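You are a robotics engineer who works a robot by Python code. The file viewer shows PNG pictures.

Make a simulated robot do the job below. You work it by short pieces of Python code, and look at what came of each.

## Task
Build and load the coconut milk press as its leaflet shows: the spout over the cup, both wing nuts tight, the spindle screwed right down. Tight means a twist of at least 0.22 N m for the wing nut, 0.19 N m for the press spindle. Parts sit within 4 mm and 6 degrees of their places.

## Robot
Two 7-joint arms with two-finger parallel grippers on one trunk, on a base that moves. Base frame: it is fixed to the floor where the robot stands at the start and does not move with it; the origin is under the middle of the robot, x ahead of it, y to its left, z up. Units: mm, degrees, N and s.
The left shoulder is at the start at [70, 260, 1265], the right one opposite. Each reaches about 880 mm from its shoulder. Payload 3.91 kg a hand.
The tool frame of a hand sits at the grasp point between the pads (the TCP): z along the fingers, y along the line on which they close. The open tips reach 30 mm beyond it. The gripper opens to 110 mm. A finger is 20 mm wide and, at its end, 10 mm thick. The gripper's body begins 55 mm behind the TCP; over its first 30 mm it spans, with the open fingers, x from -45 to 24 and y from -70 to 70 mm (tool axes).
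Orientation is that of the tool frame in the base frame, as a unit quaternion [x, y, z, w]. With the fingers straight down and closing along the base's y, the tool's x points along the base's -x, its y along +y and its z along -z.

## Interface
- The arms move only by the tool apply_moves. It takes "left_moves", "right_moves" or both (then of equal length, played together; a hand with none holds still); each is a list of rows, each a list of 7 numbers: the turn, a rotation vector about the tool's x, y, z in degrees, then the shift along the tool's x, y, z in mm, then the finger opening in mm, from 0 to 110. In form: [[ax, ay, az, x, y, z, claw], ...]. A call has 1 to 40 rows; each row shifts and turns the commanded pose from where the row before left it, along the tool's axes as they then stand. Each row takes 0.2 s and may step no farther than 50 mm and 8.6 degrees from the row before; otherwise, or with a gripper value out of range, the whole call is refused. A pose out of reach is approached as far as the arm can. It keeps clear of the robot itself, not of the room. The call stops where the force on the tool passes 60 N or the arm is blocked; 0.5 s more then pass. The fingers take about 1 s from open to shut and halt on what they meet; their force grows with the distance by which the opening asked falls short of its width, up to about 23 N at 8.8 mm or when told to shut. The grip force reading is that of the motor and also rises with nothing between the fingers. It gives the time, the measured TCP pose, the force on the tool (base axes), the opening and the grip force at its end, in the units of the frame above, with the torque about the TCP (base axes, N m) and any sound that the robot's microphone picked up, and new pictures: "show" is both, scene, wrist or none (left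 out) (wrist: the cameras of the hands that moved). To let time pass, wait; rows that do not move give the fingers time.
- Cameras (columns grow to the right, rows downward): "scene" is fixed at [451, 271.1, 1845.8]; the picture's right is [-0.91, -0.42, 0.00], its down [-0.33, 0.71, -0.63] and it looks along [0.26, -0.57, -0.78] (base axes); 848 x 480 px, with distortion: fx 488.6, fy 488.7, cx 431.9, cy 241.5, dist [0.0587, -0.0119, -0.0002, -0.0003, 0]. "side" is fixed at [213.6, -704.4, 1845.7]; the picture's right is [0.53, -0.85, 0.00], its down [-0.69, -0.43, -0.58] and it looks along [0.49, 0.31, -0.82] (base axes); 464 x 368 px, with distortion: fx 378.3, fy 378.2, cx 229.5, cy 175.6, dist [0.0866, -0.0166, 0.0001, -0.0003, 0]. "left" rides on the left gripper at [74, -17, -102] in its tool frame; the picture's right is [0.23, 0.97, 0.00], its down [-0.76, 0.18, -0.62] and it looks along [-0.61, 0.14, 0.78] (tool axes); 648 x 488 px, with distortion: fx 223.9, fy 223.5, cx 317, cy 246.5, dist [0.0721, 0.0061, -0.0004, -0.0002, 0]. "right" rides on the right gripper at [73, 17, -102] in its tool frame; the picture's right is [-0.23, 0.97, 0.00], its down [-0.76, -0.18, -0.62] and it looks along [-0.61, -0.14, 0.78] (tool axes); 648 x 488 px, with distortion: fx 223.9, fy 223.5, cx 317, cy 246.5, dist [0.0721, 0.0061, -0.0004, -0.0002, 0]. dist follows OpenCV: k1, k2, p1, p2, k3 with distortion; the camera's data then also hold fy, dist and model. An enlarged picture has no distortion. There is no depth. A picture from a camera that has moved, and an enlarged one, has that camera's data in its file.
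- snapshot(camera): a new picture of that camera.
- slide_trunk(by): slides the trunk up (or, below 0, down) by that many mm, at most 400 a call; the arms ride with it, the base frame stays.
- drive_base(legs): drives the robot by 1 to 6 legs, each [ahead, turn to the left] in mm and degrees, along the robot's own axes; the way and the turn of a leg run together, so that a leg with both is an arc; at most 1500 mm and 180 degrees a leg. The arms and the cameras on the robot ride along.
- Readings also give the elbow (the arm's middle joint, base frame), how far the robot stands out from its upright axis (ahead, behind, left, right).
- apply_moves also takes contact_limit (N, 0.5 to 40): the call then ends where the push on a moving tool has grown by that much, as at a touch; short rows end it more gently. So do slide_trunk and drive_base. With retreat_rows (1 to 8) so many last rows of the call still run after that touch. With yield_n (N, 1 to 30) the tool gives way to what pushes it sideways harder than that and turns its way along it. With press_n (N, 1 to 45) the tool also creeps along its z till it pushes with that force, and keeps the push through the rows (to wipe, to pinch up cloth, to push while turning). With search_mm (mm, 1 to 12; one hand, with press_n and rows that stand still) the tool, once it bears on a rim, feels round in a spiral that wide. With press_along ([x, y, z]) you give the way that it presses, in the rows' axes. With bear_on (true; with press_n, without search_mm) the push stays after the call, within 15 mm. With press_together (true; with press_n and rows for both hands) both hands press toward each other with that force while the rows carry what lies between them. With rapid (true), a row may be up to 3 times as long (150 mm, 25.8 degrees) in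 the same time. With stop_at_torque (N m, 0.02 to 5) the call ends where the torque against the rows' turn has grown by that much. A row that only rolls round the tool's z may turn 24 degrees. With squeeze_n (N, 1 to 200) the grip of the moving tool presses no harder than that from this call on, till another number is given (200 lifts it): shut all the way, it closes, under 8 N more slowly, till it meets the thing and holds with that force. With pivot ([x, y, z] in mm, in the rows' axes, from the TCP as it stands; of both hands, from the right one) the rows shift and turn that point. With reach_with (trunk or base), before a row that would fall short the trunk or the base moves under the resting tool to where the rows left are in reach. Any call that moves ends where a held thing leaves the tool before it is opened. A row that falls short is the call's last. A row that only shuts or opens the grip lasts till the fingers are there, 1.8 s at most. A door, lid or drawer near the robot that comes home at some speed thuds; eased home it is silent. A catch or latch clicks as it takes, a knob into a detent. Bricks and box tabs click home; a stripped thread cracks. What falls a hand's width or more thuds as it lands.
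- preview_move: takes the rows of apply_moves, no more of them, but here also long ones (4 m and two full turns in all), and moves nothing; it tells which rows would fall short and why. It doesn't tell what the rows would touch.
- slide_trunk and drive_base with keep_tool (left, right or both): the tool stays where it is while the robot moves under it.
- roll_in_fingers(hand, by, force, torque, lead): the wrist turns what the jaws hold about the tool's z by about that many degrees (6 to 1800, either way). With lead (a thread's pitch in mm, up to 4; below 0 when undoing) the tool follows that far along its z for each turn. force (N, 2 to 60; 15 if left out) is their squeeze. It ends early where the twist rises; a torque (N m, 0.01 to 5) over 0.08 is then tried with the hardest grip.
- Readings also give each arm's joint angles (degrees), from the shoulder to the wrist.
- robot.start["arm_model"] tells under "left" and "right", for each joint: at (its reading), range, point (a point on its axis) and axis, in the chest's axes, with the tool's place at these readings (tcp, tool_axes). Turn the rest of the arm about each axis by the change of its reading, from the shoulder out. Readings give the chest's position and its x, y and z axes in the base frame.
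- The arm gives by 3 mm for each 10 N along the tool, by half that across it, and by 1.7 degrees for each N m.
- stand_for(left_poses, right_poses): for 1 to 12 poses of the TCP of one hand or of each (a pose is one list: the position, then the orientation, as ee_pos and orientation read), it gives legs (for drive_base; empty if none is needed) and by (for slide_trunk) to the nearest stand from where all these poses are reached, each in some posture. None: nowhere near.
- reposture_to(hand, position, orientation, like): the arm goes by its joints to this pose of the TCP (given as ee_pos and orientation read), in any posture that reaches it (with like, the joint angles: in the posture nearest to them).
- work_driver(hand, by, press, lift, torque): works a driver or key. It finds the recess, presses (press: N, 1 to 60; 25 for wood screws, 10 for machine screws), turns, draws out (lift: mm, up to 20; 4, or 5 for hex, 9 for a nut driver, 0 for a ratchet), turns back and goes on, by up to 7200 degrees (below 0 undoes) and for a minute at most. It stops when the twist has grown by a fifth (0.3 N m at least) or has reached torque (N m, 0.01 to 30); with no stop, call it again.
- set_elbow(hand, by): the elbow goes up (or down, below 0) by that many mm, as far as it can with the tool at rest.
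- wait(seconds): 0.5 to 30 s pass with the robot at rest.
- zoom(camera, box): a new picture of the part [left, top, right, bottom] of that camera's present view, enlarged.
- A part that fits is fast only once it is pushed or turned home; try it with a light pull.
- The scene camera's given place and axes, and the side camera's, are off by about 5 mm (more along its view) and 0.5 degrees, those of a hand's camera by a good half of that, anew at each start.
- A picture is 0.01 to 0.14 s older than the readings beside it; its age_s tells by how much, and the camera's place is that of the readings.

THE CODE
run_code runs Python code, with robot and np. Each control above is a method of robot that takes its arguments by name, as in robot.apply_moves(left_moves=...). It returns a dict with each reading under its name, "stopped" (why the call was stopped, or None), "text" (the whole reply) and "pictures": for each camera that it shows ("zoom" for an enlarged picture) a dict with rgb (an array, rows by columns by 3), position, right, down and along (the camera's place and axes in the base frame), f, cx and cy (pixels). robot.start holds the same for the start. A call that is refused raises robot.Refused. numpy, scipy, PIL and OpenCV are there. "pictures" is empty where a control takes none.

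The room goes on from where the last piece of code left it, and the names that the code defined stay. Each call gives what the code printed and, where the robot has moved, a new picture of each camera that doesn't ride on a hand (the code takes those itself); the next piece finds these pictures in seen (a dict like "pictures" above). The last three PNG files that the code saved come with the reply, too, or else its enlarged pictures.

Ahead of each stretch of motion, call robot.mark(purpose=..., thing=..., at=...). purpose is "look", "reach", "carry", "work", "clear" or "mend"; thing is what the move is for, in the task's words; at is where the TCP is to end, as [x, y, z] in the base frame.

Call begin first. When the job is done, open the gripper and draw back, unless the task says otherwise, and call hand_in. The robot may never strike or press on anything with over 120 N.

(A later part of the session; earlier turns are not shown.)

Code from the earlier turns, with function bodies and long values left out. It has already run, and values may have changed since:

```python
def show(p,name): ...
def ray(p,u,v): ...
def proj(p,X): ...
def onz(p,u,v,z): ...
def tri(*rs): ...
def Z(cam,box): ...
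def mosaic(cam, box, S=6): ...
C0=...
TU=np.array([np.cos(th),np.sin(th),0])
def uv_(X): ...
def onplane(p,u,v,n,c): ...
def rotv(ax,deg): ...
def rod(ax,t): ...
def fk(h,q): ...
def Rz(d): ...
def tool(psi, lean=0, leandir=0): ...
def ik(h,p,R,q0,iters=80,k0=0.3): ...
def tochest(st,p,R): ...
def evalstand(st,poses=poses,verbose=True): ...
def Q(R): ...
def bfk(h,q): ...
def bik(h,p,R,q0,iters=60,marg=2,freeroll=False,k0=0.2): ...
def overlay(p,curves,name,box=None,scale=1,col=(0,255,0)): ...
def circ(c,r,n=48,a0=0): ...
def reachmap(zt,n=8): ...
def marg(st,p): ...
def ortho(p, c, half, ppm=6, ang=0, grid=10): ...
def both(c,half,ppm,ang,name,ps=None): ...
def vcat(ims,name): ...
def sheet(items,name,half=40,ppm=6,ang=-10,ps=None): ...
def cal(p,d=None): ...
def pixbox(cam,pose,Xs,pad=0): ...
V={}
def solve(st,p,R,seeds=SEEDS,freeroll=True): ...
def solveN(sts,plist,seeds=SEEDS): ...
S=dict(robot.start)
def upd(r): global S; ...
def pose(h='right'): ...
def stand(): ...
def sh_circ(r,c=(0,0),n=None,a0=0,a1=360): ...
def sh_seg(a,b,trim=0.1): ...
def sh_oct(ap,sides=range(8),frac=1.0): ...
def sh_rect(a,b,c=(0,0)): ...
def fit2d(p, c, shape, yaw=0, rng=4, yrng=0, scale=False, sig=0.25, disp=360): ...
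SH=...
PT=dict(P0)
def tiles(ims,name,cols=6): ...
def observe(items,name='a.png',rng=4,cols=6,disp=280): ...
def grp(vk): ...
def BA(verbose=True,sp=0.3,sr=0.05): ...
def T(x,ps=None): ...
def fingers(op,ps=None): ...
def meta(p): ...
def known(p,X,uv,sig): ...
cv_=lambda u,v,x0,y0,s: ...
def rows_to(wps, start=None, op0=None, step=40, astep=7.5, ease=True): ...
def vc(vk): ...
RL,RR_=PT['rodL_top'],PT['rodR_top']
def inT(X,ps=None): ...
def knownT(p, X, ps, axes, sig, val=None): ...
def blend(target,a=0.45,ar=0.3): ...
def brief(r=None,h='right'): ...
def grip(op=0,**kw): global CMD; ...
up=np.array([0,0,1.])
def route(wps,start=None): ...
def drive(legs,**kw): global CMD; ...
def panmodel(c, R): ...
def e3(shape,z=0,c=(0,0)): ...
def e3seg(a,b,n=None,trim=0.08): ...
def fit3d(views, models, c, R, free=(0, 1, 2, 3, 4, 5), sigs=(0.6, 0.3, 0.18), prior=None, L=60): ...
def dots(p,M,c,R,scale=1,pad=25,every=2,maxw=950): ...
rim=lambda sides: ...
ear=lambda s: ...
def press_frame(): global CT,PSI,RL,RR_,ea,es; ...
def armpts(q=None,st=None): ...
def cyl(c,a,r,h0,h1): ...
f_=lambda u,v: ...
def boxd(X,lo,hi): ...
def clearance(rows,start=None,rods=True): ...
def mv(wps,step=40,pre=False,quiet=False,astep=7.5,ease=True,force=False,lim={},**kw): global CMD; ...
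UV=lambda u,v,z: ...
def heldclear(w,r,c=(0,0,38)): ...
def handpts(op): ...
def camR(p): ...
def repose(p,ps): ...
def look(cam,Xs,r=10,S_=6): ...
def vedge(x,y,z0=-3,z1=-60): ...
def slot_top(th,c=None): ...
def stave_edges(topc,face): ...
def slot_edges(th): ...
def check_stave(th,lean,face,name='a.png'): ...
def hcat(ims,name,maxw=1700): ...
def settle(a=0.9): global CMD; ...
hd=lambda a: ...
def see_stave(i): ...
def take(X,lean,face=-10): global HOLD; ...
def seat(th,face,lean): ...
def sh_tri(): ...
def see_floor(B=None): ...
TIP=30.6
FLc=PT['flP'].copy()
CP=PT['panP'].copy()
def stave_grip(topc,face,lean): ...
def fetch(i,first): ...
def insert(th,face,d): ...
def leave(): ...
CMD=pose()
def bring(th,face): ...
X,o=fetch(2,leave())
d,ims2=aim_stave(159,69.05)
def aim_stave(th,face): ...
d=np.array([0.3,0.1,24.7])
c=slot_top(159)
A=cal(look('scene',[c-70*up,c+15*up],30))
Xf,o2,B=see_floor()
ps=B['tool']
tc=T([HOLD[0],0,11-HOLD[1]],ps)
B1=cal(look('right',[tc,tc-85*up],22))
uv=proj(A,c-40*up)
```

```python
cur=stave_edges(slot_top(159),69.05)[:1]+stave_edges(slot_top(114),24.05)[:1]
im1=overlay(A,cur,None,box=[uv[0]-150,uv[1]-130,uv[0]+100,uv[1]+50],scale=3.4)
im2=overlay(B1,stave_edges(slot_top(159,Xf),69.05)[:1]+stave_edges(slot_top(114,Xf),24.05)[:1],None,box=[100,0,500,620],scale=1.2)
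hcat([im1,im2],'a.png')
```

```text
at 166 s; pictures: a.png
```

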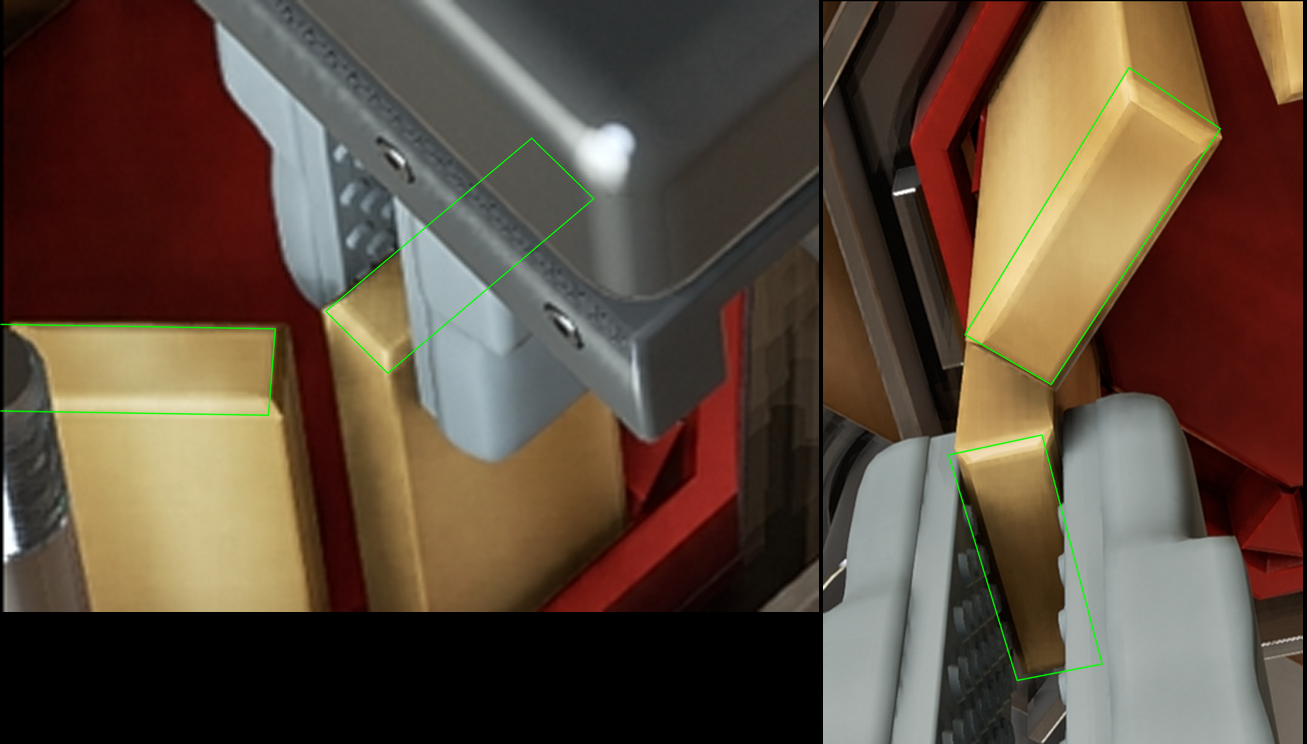

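```python
def bring(th,face):
    g2,R2=seat(th,face,0);robot.mark(purpose='carry',thing='stave',at=g2.tolist())
    p0,Rg=CMD
    mv([(p0+22*up,Rg,0,5)],contact_limit=8,ease=False)
    assert not S['stopped'] and S['right_opening']>6
    B1=look('right',[T([0,0,11])],20);global IMH
    IMH=overlay(cal(B1),stave_edges(T([HOLD[0],0,11-HOLD[1]],B1['tool']),-10)[:1],None,scale=0.8)
    mid=np.array([672,-275,1100.]);Rm=tool(-10+0.6*(face+10))
    w=[(p0+[-6,30,72],Rg,0),(mid,Rm,0)]
    w+=[(np.r_[g2[:2],1118],R2,0),(g2+30*up,R2,0,30)]
    print('stave to rods',heldclear(w,14,c=(0,0,20)))
    mv(w,step=45)
X,o=fetch(1,leave());take(X+0.5*TU,0);bring(249,-20.95)
d,ims2=aim_stave(249,-20.95);hcat([o,IMH]+ims2,'a.png')
```

```text
t 167.2 | pos [ 687.1  -82.9 1032.3] psi 69.1 z [0.001, -0.004] | F [-0.5 -0.4  0.3] M [-0.04  0.    0.01] | open 16.1 grip 0.1 | q [94, -4, -118, 69, -64, 14, -65] trunk 1376.3
    right_mean force: [0.16, 0.25, 0.3] / stops so far: 1
   near {'rods': (23, 4)}
t 171.4 | pos [ 666.1 -689.   986.9] psi -9.9 z [0.004, 0.002] | F [-0.3 -0.1  0. ] M [ 0.   -0.01 -0.01] | open 19.8 grip 0.0 | q [93, 82, -120, 100, -62, -4, -44] trunk 1374.0
    stops so far: 1
    err [-1.21  0.59 -1.1 ] rot [ 0.09 -0.24  0.13]
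stave 2 seen off by (u,v) [-1.32  0.4 ] score 2.19
t 173.2 | pos [ 668.8 -690.6  953.6] psi -10.1 z [-0.006, -0.003] | F [-0.4  0.6 -1. ] M [0.07 0.   0.01] | open 8.0 grip 22.7 | q [87, 79, -122, 96, -56, -4, -45] trunk 1376.0
    right_mean force: [-0.15, 0.36, -0.36] / stops so far: 1
held off by (along, up) [-1.83  0.1 ]
t 174.6 | pos [ 668.6 -690.7  975.1] psi -10.0 z [-0.004, -0.002] | F [0.1 0.3 0.3] M [ 0.02 -0.03  0.  ] | open 8.0 grip 23.2 | q [90, 81, -120, 98, -60, -4, -45] trunk 1376.0
    stops so far: 1
    err [-0.2   0.39 -0.66] rot [-0.01  0.16  0.04]
stave to rods 38.625969978561535
   near {'rods': (32, 19)}
t 178.9 | pos [ 711.4 -136.7 1055.9] psi -20.9 z [-0.0, -0.002] | F [ 0.  -0.9  0.1] M [ 0.03  0.01 -0.01] | open 8.0 grip 23.1 | q [97, 5, -117, 77, -66, 13, 23] trunk 1377.5
    stops so far: 1
    err [-1.16  0.81  1.41] rot [-0.11  0.02  0.08]
floor seen off by [-0.73 -0.3 ] yaw 24.32 score 1.30
foot - slot [-0.48 -0.39 31.49]
at 179 s; pictures: scene, side, a.png
```

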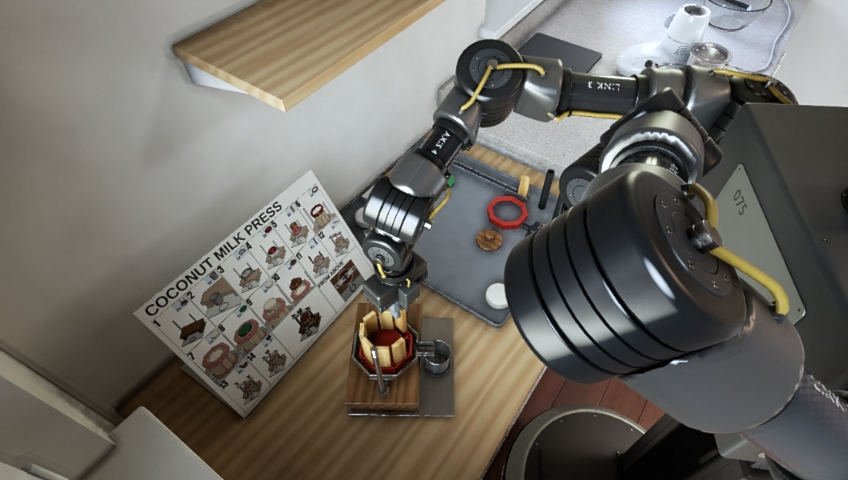

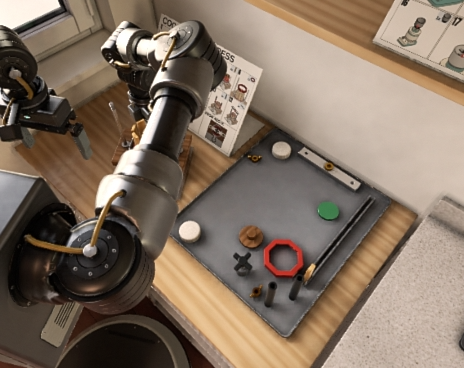

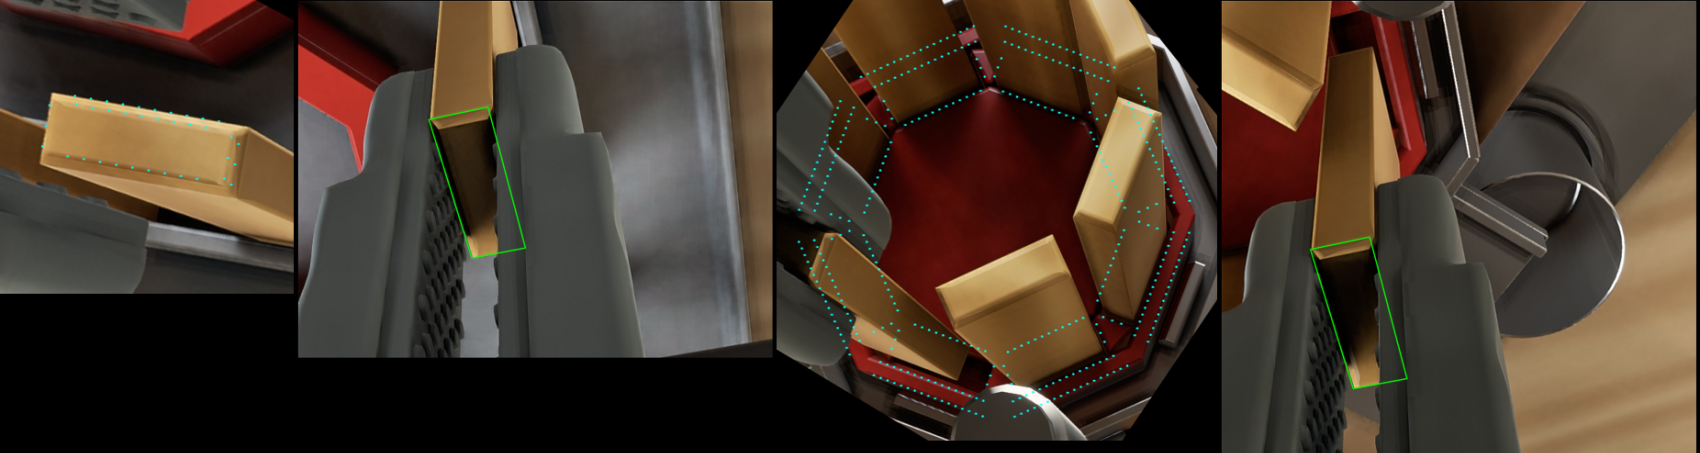

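```python
insert(249,-20.95,d)
X,o=fetch(0,leave());take(X+0.5*TU,0);bring(204,-65.95)
d,ims2=aim_stave(204,-65.95);hcat([o,IMH]+ims2,'a.png')
```

```text
near {'rods': (15, 9)}
t 181.3 | pos [ 714.4 -138.  1024.4] psi -20.9 z [-0.002, -0.002] | F [-0.4 -0.1 -0.3] M [-0.01  0.03  0.03] | open 8.0 grip 23.1 | q [93, 4, -118, 73, -64, 11, 21] trunk 1377.5
    stops so far: 1 / stopped in row 9 (right hand): TOUCH
    err [ 2.46 -0.29  4.  ] rot [-0.09  0.13  0.08]
seat dz -0.0
t 181.9 | pos [ 714.1 -138.2 1024.1] psi -21.0 z [-0.0, -0.002] | F [ 0.5  0.1 -0.8] M [ 0.02 -0.01  0.01] | open 16.2 grip 0.1 | q [93, 4, -118, 74, -64, 11, 21] trunk 1377.5
    right_mean force: [0.33, -0.14, 0.41] / stops so far: 1
   near {'sleeves': (29, 16), 'rods': (29, 1)}
t 185.9 | pos [ 620.2 -683.   987.1] psi -10.1 z [0.002, 0.004] | F [-0.1 -0.3 -0.1] M [-0.01  0.    0.01] | open 20.1 grip 0.1 | q [96, 87, -125, 110, -63, -9, -41] trunk 1375.4
    stops so far: 1
    err [-2.79 -1.18 -0.9 ] rot [ 0.22 -0.13 -0.1 ]
stave 1 seen off by (u,v) [-0.22 -0.39] score 1.73
   near {'sleeves': (30, 4)}
t 188.0 | pos [ 625.1 -680.5  952.5] psi -10.1 z [0.002, 0.004] | F [-0.3  0.3  0.2] M [-0.03  0.    0.02] | open 7.9 grip 22.8 | q [91, 84, -127, 106, -55, -9, -42] trunk 1376.4
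    right_mean force: [-0.29, 0.26, -0.07] / stops so far: 1
held off by (along, up) [-1.05  0.87]
   near {'sleeves': (33, 1)}
t 189.5 | pos [ 623.8 -680.3  976. ] psi -10.1 z [0.002, 0.004] | F [ 0.1 -0.2  0.7] M [-0.02 -0.01  0.05] | open 7.9 grip 23.4 | q [93, 86, -124, 108, -60, -9, -41] trunk 1376.4
    stops so far: 1
    err [-1.21  0.32  1.25] rot [ 0.04 -0.02 -0.03]
stave to rods 59.42421896232358
   near {'sleeves': (33, 1)}
t 193.8 | pos [ 688.7 -116.2 1050.6] psi -65.9 z [0.001, -0.003] | F [ 0.2 -0.5  0.6] M [ 0.    0.01 -0.02] | open 7.9 grip 22.7 | q [96, 2, -115, 77, -67, 11, 71] trunk 1376.1
    stops so far: 1
    err [ 0.02  0.17 -3.12] rot [-0.16 -0.03  0.03]
floor seen off by [-0.05 -1.26] yaw 24.64 score 1.29
foot - slot [-0.35  0.83 27.11]
at 194 s; pictures: scene, side, a.png
```

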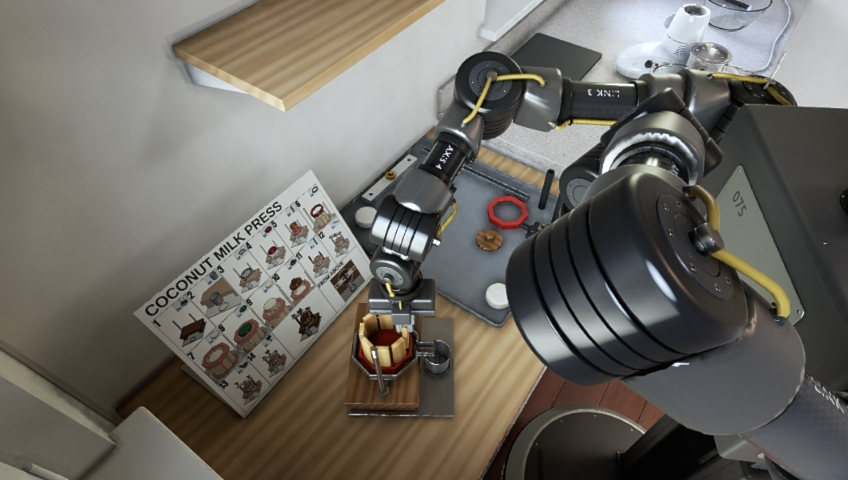

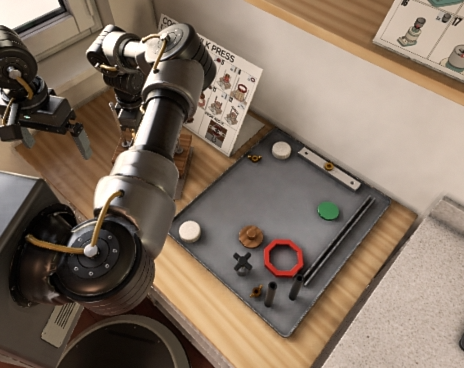

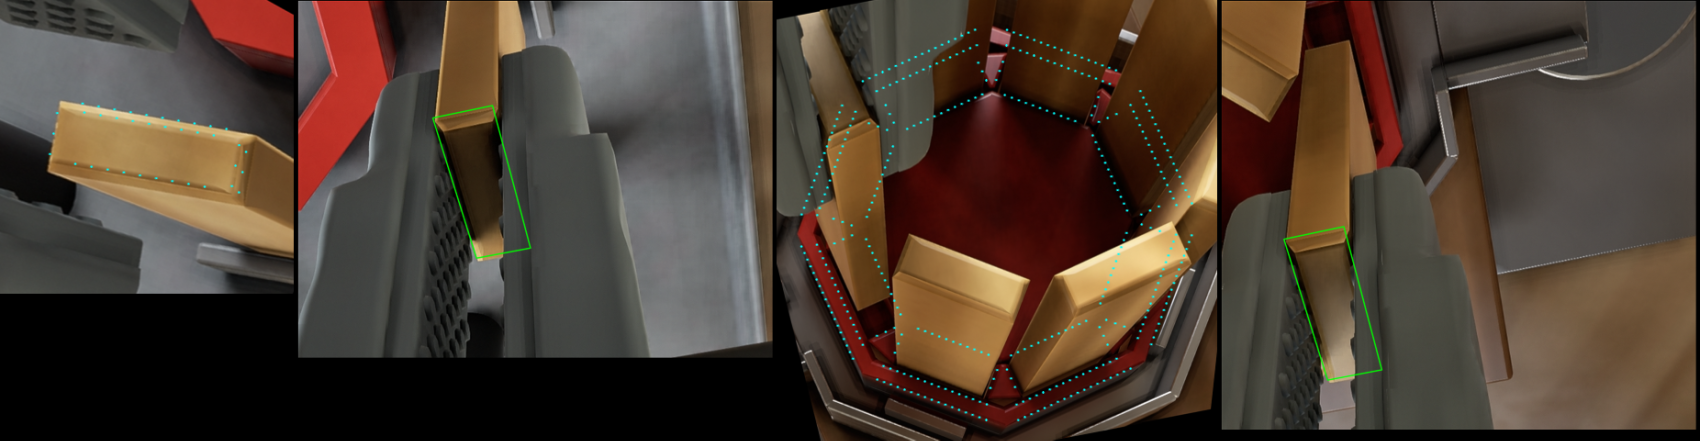

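```python
insert(204,-65.95,d+np.r_[-0.3*hd(-66)[:2],0])
w=leave();hoT=np.r_[PT['hoop'][:2],PT['hoop'][2]-12+TIP]
robot.mark(purpose='reach',thing='hoop',at=hoT.tolist())
mv([w[0],(np.array([668,-280,1058.]),tool(-30),30),(np.array([650,-520,1010.]),tool(55),110),(hoT+52*up,tool(75.6),110)],step=45)
settle();V['r14']=look('right',circ(PT['hoop'],56,8),4)
Xh,yh,_,s,o=fit2d(cal(V['r14']),PT['hoop'],SH['hoop'][0],-14.4,2.4,0.8,disp=400);print('hoop off',Xh-PT['hoop'],yh)
sA=cal(look('scene',[FLc+45*up],70));sD=cal(look('side',[FLc+45*up],70))
cur=sum([stave_edges(slot_top(24.05+45*k),114.05+45*k)[:1] for k in range(8)],[])
uv=proj(sA,FLc+50*up);uv2=proj(sD,FLc+50*up)
hcat([o,overlay(sA,cur,None,box=[uv[0]-200,uv[1]-200,uv[0]+220,uv[1]+250],scale=1.6),overlay(sD,cur,None,box=[uv2[0]-130,uv2[1]-130,uv2[0]+150,uv2[1]+170],scale=2.4)],'a.png',1850)
```

```text
near {'rods': (43, 8)}
t 196.1 | pos [ 688.1 -115.6 1023.5] psi -65.9 z [-0.005, 0.003] | F [-0.2  0.5  1.3] M [-0.02  0.    0.  ] | open 7.9 grip 23.1 | q [93, 2, -116, 75, -66, 9, 70] trunk 1376.0
    stops so far: 1 / stopped in row 8 (right hand): TOUCH
    err [-0.63  1.96  3.8 ] rot [0.19 0.29 0.03]
seat dz -0.2
t 196.7 | pos [ 688.1 -115.6 1023.2] psi -65.9 z [-0.002, 0.004] | F [-0.9 -0.1  0.2] M [ 0.   -0.01 -0.02] | open 16.0 grip 0.1 | q [93, 2, -116, 75, -66, 9, 70] trunk 1376.0
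    right_mean force: [-0.01, -0.22, 0.35] / stops so far: 1
   near {'rods': (26, 4)}
t 201.7 | pos [ 640.4 -605.9  954.2] psi 75.5 z [-0.004, -0.008] | F [-0.9 -0.3 -0.2] M [ 0.02  0.   -0.02] | open 110.3 grip 0.1 | q [89, 73, -125, 110, -56, -12, -113] trunk 1372.8
    stops so far: 1
    err [ 0.8  -0.62  2.22] rot [-0.46  0.22 -0.14]
hoop off [0.62 0.53 0.  ] -14.951919295449724
at 202 s; pictures: scene, side, a.png
```

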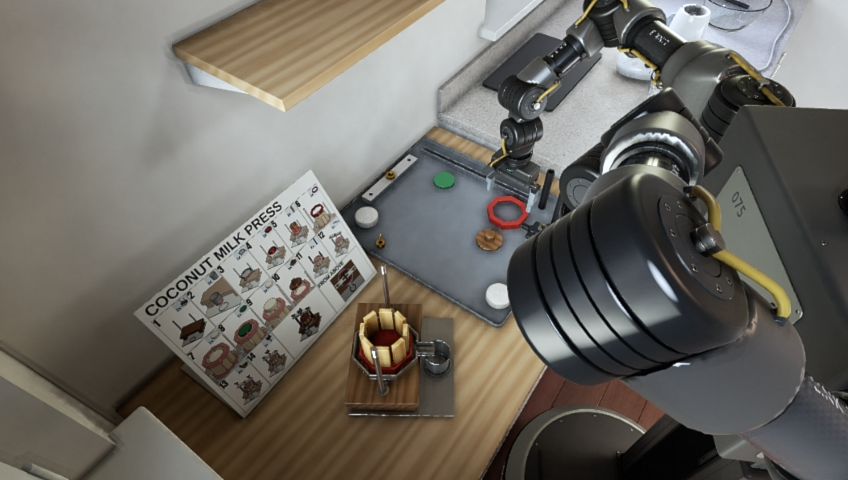

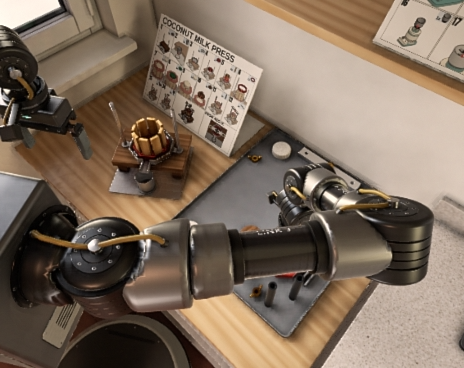

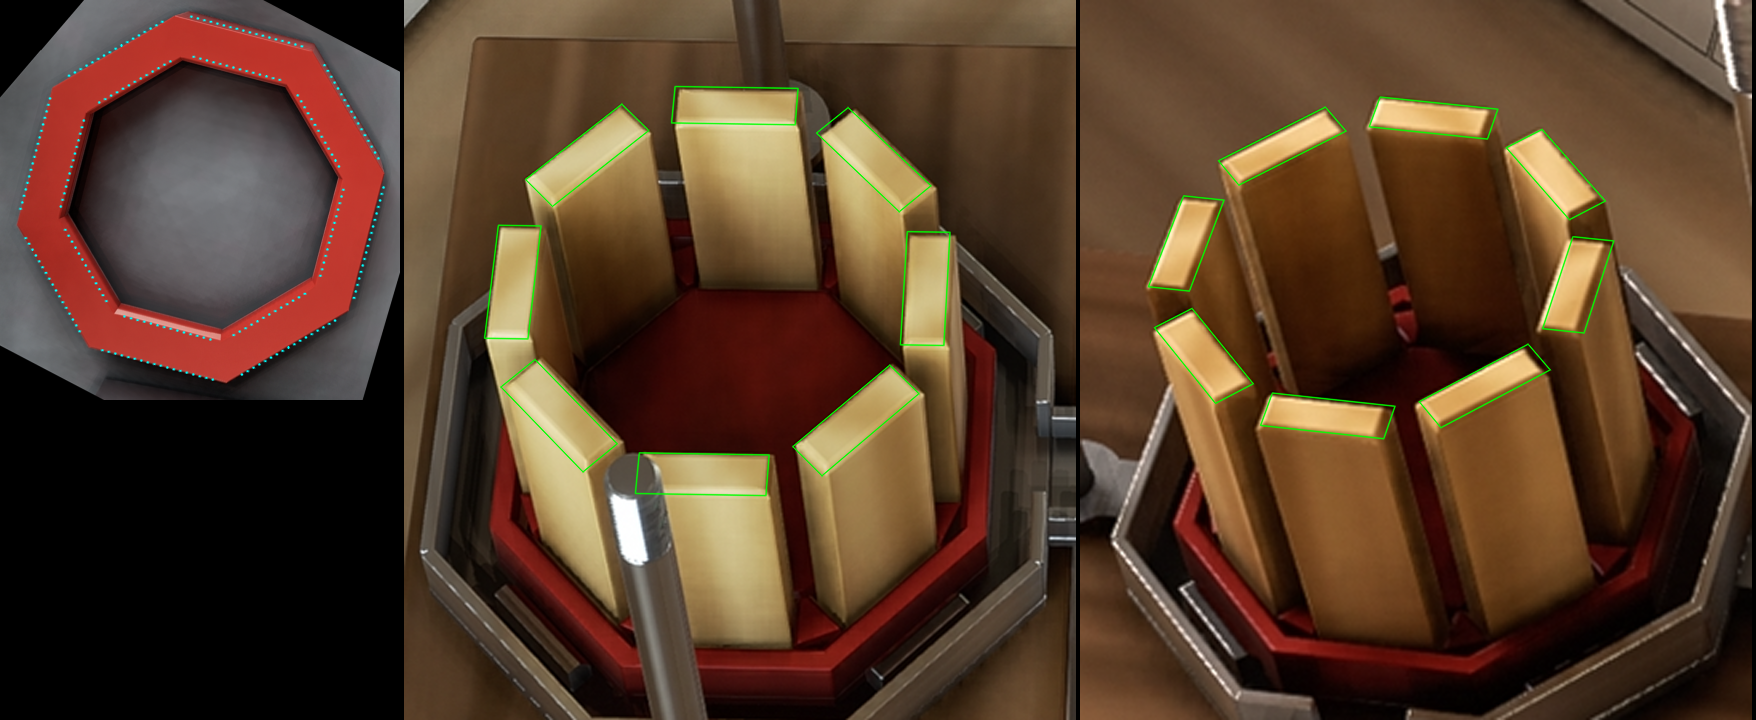

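```python
hoT=np.r_[(PT['hoop'][:2]+Xh[:2])/2+0.25,PT['hoop'][2]-12+TIP]
mv([(hoT+14*up,tool(75.5),110),(hoT,tool(75.5),110,7)],step=22)
grip(0);settle(0.5)
robot.mark(purpose='carry',thing='hoop',at=np.r_[FLc[:2],1036].tolist())
p0=CMD[0];R2=tool(69.05)
w=[(p0+45*up,tool(75.5),0,23),(np.array([638,-300,1070.]),tool(72),0),(np.array([632,-150,1082.]),R2,0),(np.r_[FLc[:2],1082],R2,0),(np.r_[FLc[:2],1060],R2,0,22)]
print('hoop to rods',heldclear(w,56,(0,0,25)));mv(w)
settle();B=look('right',np.vstack([circ(T([0,0,18]),57,8),circ(FLc+66*up,50,8)]),4);ps=B['tool']
Mh_=np.vstack([e3(sh_oct(50.75)),e3(sh_oct(39.5))]);Rs=ps[1]@np.diag([1,-1,-1])
res=[fit3d([cal(B)],[Mh_],T([x0,0,18.6],ps),Rs,sigs=(0.5,0.25,0.15)) for x0 in(-1.2,0,1.2)]
for r in res: print(inT(r[0],ps),r[2][3:],r[3])
c1,R1=max(res,key=lambda r:r[3])[:2];print('hoop - floor',c1-FLc)
cur=sum([stave_edges(slot_top(24.05+45*k),114.05+45*k)[:1] for k in range(8)],[])
A=cal(look('scene',[FLc+80*up],65))
hcat([dots(cal(B),Mh_,c1,R1,maxw=640),overlay(cal(B),cur,None,scale=0.5),dots(A,Mh_,c1,R1,1.6)],'a.png',1900)
```

```text
near {'sleeves': (43, 2)}
t 202.9 | pos [ 638.3 -604.9  898.2] psi 75.6 z [-0.001, 0.004] | F [ 1.2 -0.3 -0.3] M [ 0.01  0.01 -0.04] | open 110.3 grip 0.1 | q [80, 69, -126, 104, -46, -13, -116] trunk 1372.8
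    stops so far: 1
    err [-1.86 -0.14 -1.78] rot [0.25 0.05 0.12]
t 203.9 | pos [ 640.2 -605.   899.8] psi 75.6 z [-0.001, 0.004] | F [ 0.6 -1.4  1.7] M [-0.08  0.05  0.03] | open 100.1 grip 22.6 | q [80, 69, -126, 104, -46, -13, -116] trunk 1372.8
    right_mean force: [0.01, -0.22, 0.78] / stops so far: 1
hoop to rods 23.993776170305708
   near {'sleeves': (44, 1), 'rods': (22, 17)}
t 208.3 | pos [ 724.6  -99.8 1059.9] psi 69.0 z [0.002, 0.001] | F [ 0.6 -0.2 -0.7] M [ 0.03  0.03 -0.03] | open 100.1 grip 23.0 | q [96, -2, -117, 64, -68, 17, -72] trunk 1375.3
    stops so far: 1
    err [-0.84 -0.94 -0.1 ] rot [ 0.06 -0.09 -0.08]
[-0.85  0.32 19.1 ] [ 0.05 -0.43  0.03] 2.684262589335477
[-0.85  0.32 19.1 ] [ 0.05 -0.44  0.01] 2.6877143467064752
[ 2.19  0.19 19.22] [-0.36  0.63  0.16] 2.0528455086860187
hoop - floor [-0.66 -2.38 93.41]
at 208 s; pictures: scene, side, a.png
```

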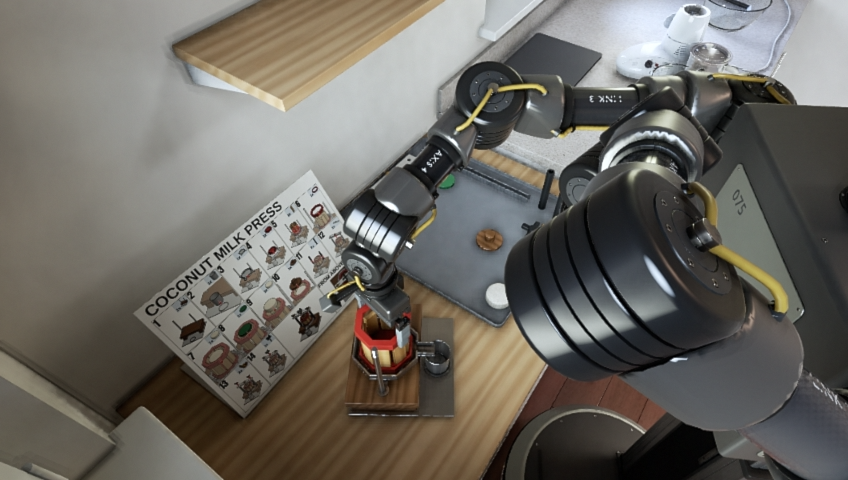

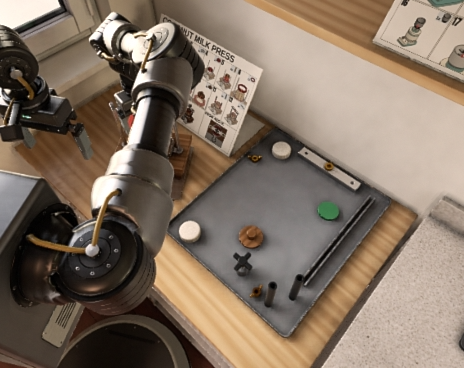

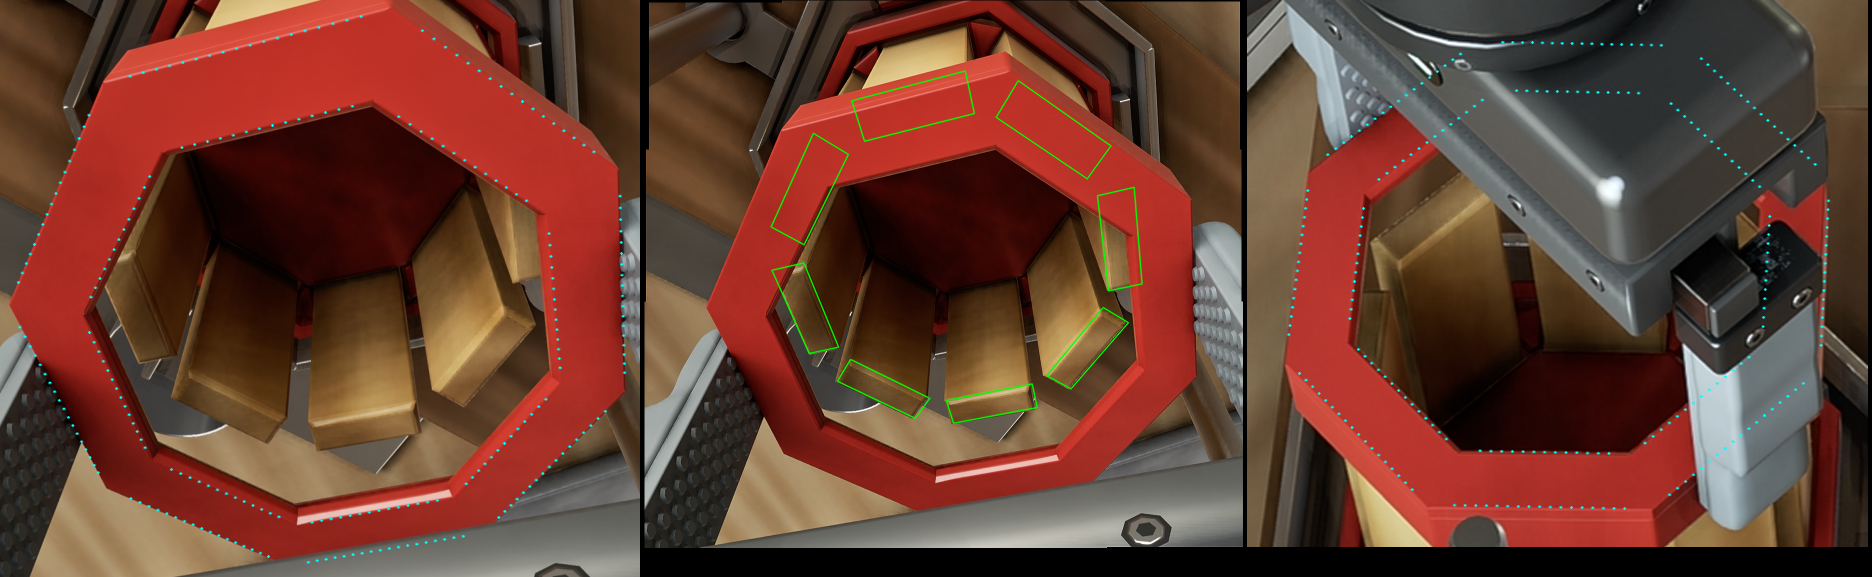

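```python
p0=CMD[0]+[0.4,2.2,0]
mv([(p0-5*up,R2,0,5),(p0-28*up,R2,0,3)],contact_limit=5,ease=False)
print('hoop top z',pose()[0][2]-19.1)
A=cal(look('scene',[FLc+60*up],65));hcat([A['rgb']],'a.png')
```

```text
near {'rods': (32, 4)}
t 211.0 | pos [ 725.3  -94.4 1036.5] psi 69.0 z [0.002, 0.001] | F [-0.3  0.3  0.7] M [0.03 0.04 0.01] | open 100.1 grip 22.9 | q [93, -3, -118, 61, -66, 16, -73] trunk 1376.0
    stops so far: 1 / stopped in row 10 (right hand): TOUCH
    err [0.11 3.64 4.42] rot [ 0.06 -0.09 -0.08]
hoop top z 1017.4
at 211 s; pictures: scene, side, a.png
```

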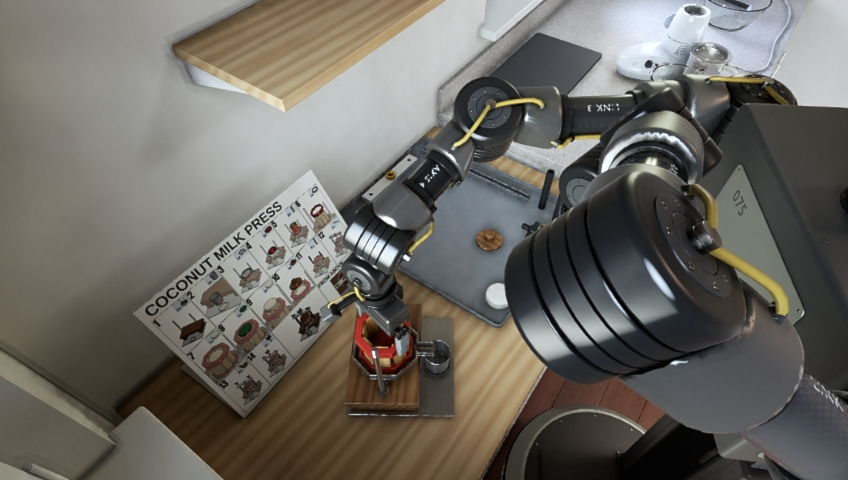

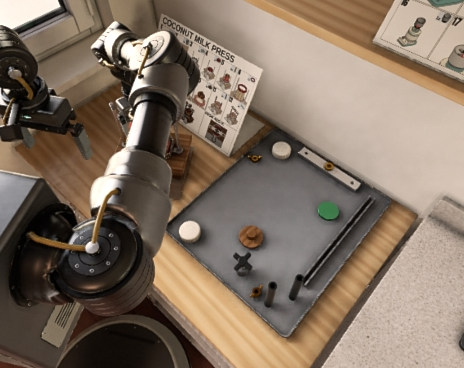

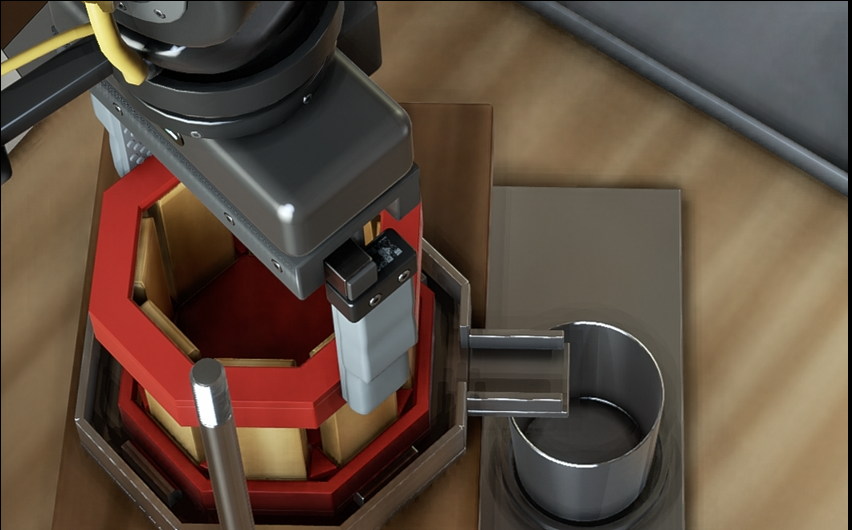

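```python
s0,d0=vc('s0'),vc('d0')
for k in ['cakeA','cakeB','knob','spin']:
    PT[k],e=tri(ray(s0,*C0[k][0]),ray(d0,*C0[k][1]));print(k,PT[k],np.round(e,2))
robot.mark(purpose='clear',thing='hoop',at=(CMD[0]+30*up).tolist())
CMD=(CMD[0]+[0,-1.2,0],R2);grip(110)
ckT=np.r_[PT['cakeB'][:2],887.5-11+TIP]
robot.mark(purpose='reach',thing='coconut cake',at=ckT.tolist())
p0=CMD[0]
mv([(np.r_[p0[:2],1066],R2,110,16),(np.array([640,-138,1072.]),tool(65),80),(np.array([600,-260,1030.]),tool(40),78),(ckT+50*up,tool(24),78)],step=42)
settle();B=look('right',circ(PT['cakeB']-8*up,33,8),6)
def cyl_sil(p,c,r,z0,z1,n=24):
    # outline of an upright round part, in its own frame: far arc on top, near arc below
    a=np.degrees(np.arctan2(*(p['position']-c)[[1,0]]))
    return np.vstack([e3(sh_circ(r,n=n*2,a0=a+95,a1=a+265),z0),e3(sh_circ(r,n=n*2,a0=a-85,a1=a+85),z1)])
hcat([overlay(cal(B),[circ(PT['cakeB']-3*up,30),circ(PT['cakeB']-21*up,30)],None,scale=1.4)],'b.png')
sA=look('scene',[FLc+45*up],70);sD=look('side',[FLc+45*up],70);V['s15']=sA;V['d15']=sD
Mh2=np.vstack([e3(sh_oct(50.75)),e3(sh_oct(39.5))])
c1,R1,x,s=fit3d([cal(sA),cal(sD)],[Mh2,Mh2],np.r_[FLc[:2],1017.5],Rz(24.05),sigs=(1,0.5,0.3));print('hoop',c1,c1-FLc,x[3:],s);HOOP=c1
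hcat([dots(cal(sA),Mh2,c1,R1,1.6,pad=90),dots(cal(sD),Mh2,c1,R1,2.2,pad=70)],'a.png')
```

```text
cakeA [ 966.62 -429.77  885.21] [0.03 0.03]
cakeB [ 569.38 -348.08  885.8 ] [0.19 0.19]
knob [ 649.99 -499.89  894.14] [0.18 0.18]
spin [ 553.   -526.98  934.56] [0.08 0.08]
t 211.5 | pos [ 725.5  -94.4 1036.1] psi 69.0 z [0.002, 0.001] | F [-0.2 -0.3  0.2] M [ 0.01  0.   -0.04] | open 110.1 grip 0.0 | q [93, -3, -118, 61, -66, 16, -73] trunk 1376.0
    right_mean force: [-0.12, -0.01, 0.19] / stops so far: 1
   near {'rods': (30, 1)}
t 214.6 | pos [ 568.  -348.4  956.7] psi 24.2 z [0.002, 0.002] | F [-0.5  1.3 -0.4] M [ 0.04 -0.04 -0.01] | open 78.1 grip 0.1 | q [84, 33, -120, 124, -64, -22, -9] trunk 1374.2
    stops so far: 1
    err [-1.38 -0.32 -0.4 ] rot [ 0.14 -0.09  0.24]
hoop [ 724.86  -96.11 1017.6 ] [-0.58  2.75 70.01] [0.15 0.67 0.09] 5.357492402084836
at 215 s; pictures: scene, side, b.png, a.png
```

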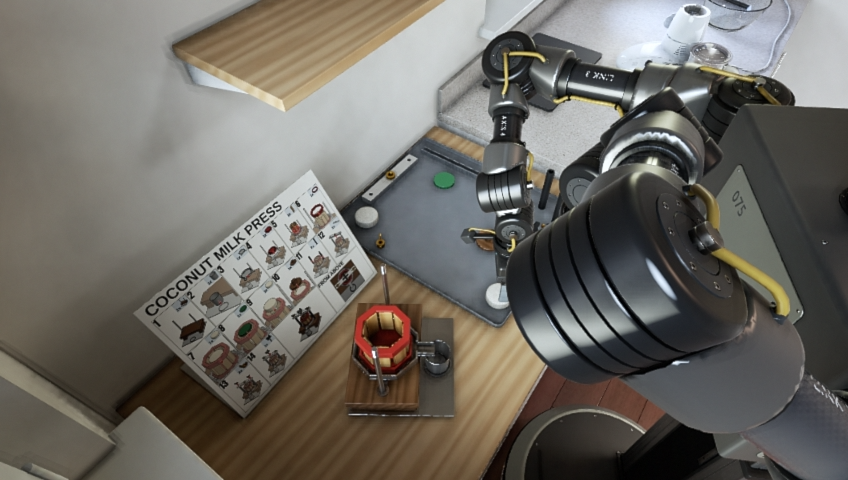

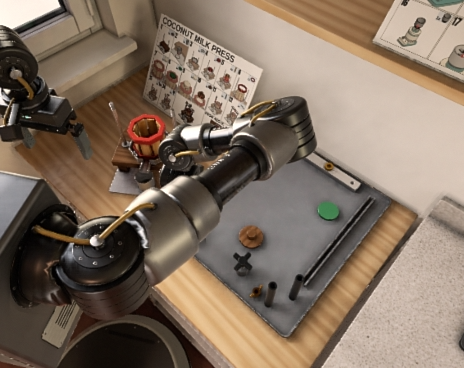

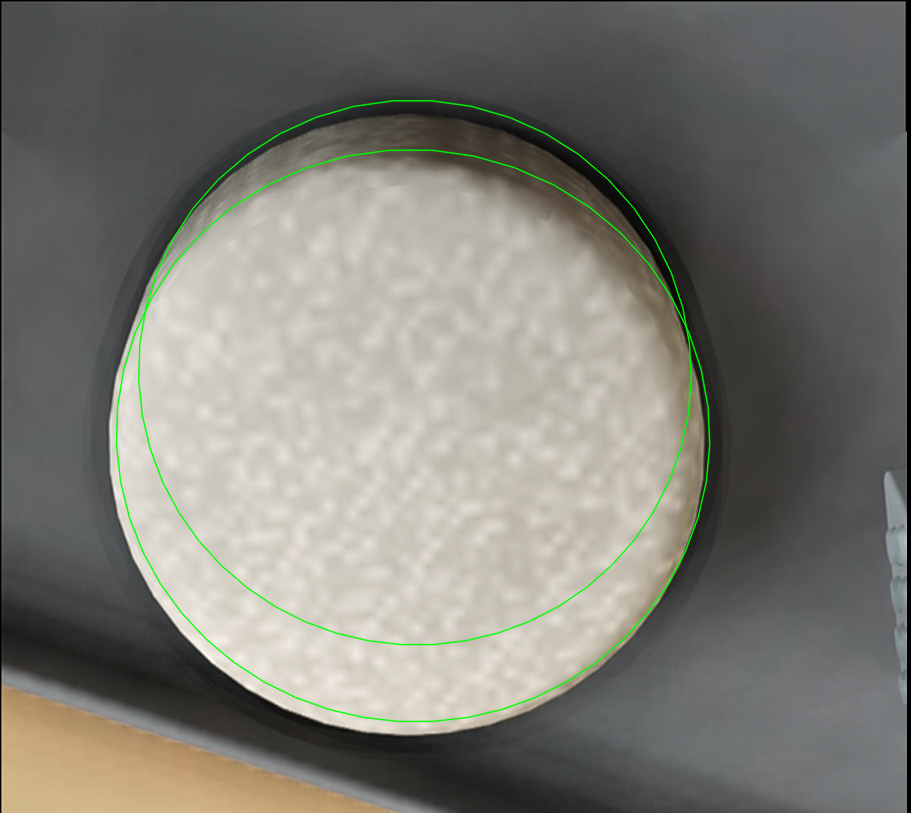

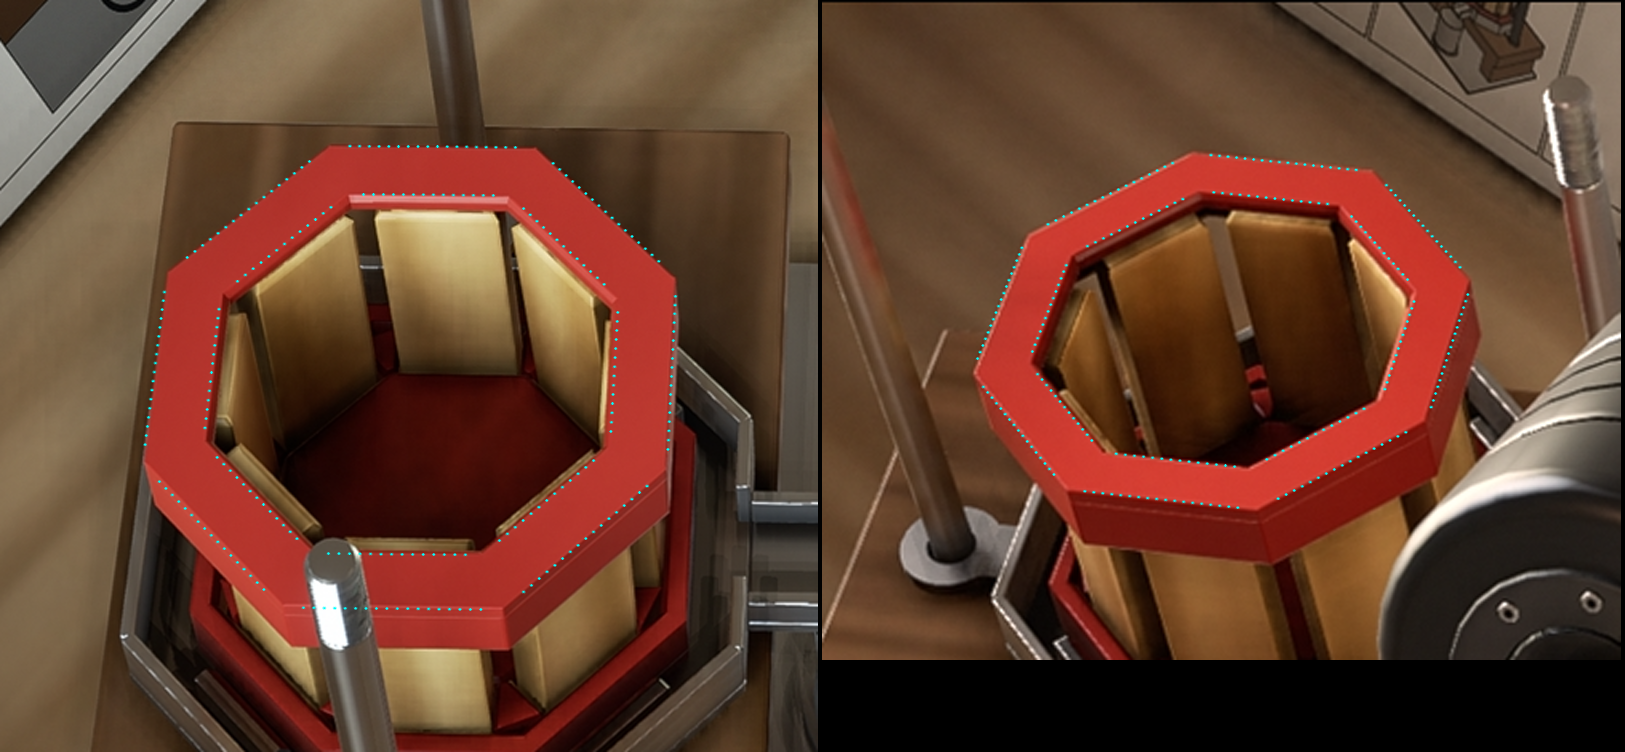

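```python
cur=sum([stave_edges(slot_top(24.05+45*k),114.05+45*k)[:1] for k in range(8)],[])+[circ(FLc,51.2/np.cos(np.pi/8),8,24.05+22.5),circ(CP,63.8/np.cos(np.pi/8),8,24.05+22.5),circ(RL,4),circ(RR_,4)]
a,b=cal(sA),cal(sD);uv=proj(a,FLc+45*up);uv2=proj(b,FLc+45*up)
hcat([overlay(a,cur,None,box=[uv[0]-200,uv[1]-220,uv[0]+240,uv[1]+260],scale=2),overlay(b,cur,None,box=[uv2[0]-150,uv2[1]-170,uv2[0]+170,uv2[1]+170],scale=2.8)],'a.png',1850)
```

```text
at 215 s; pictures: a.png
```

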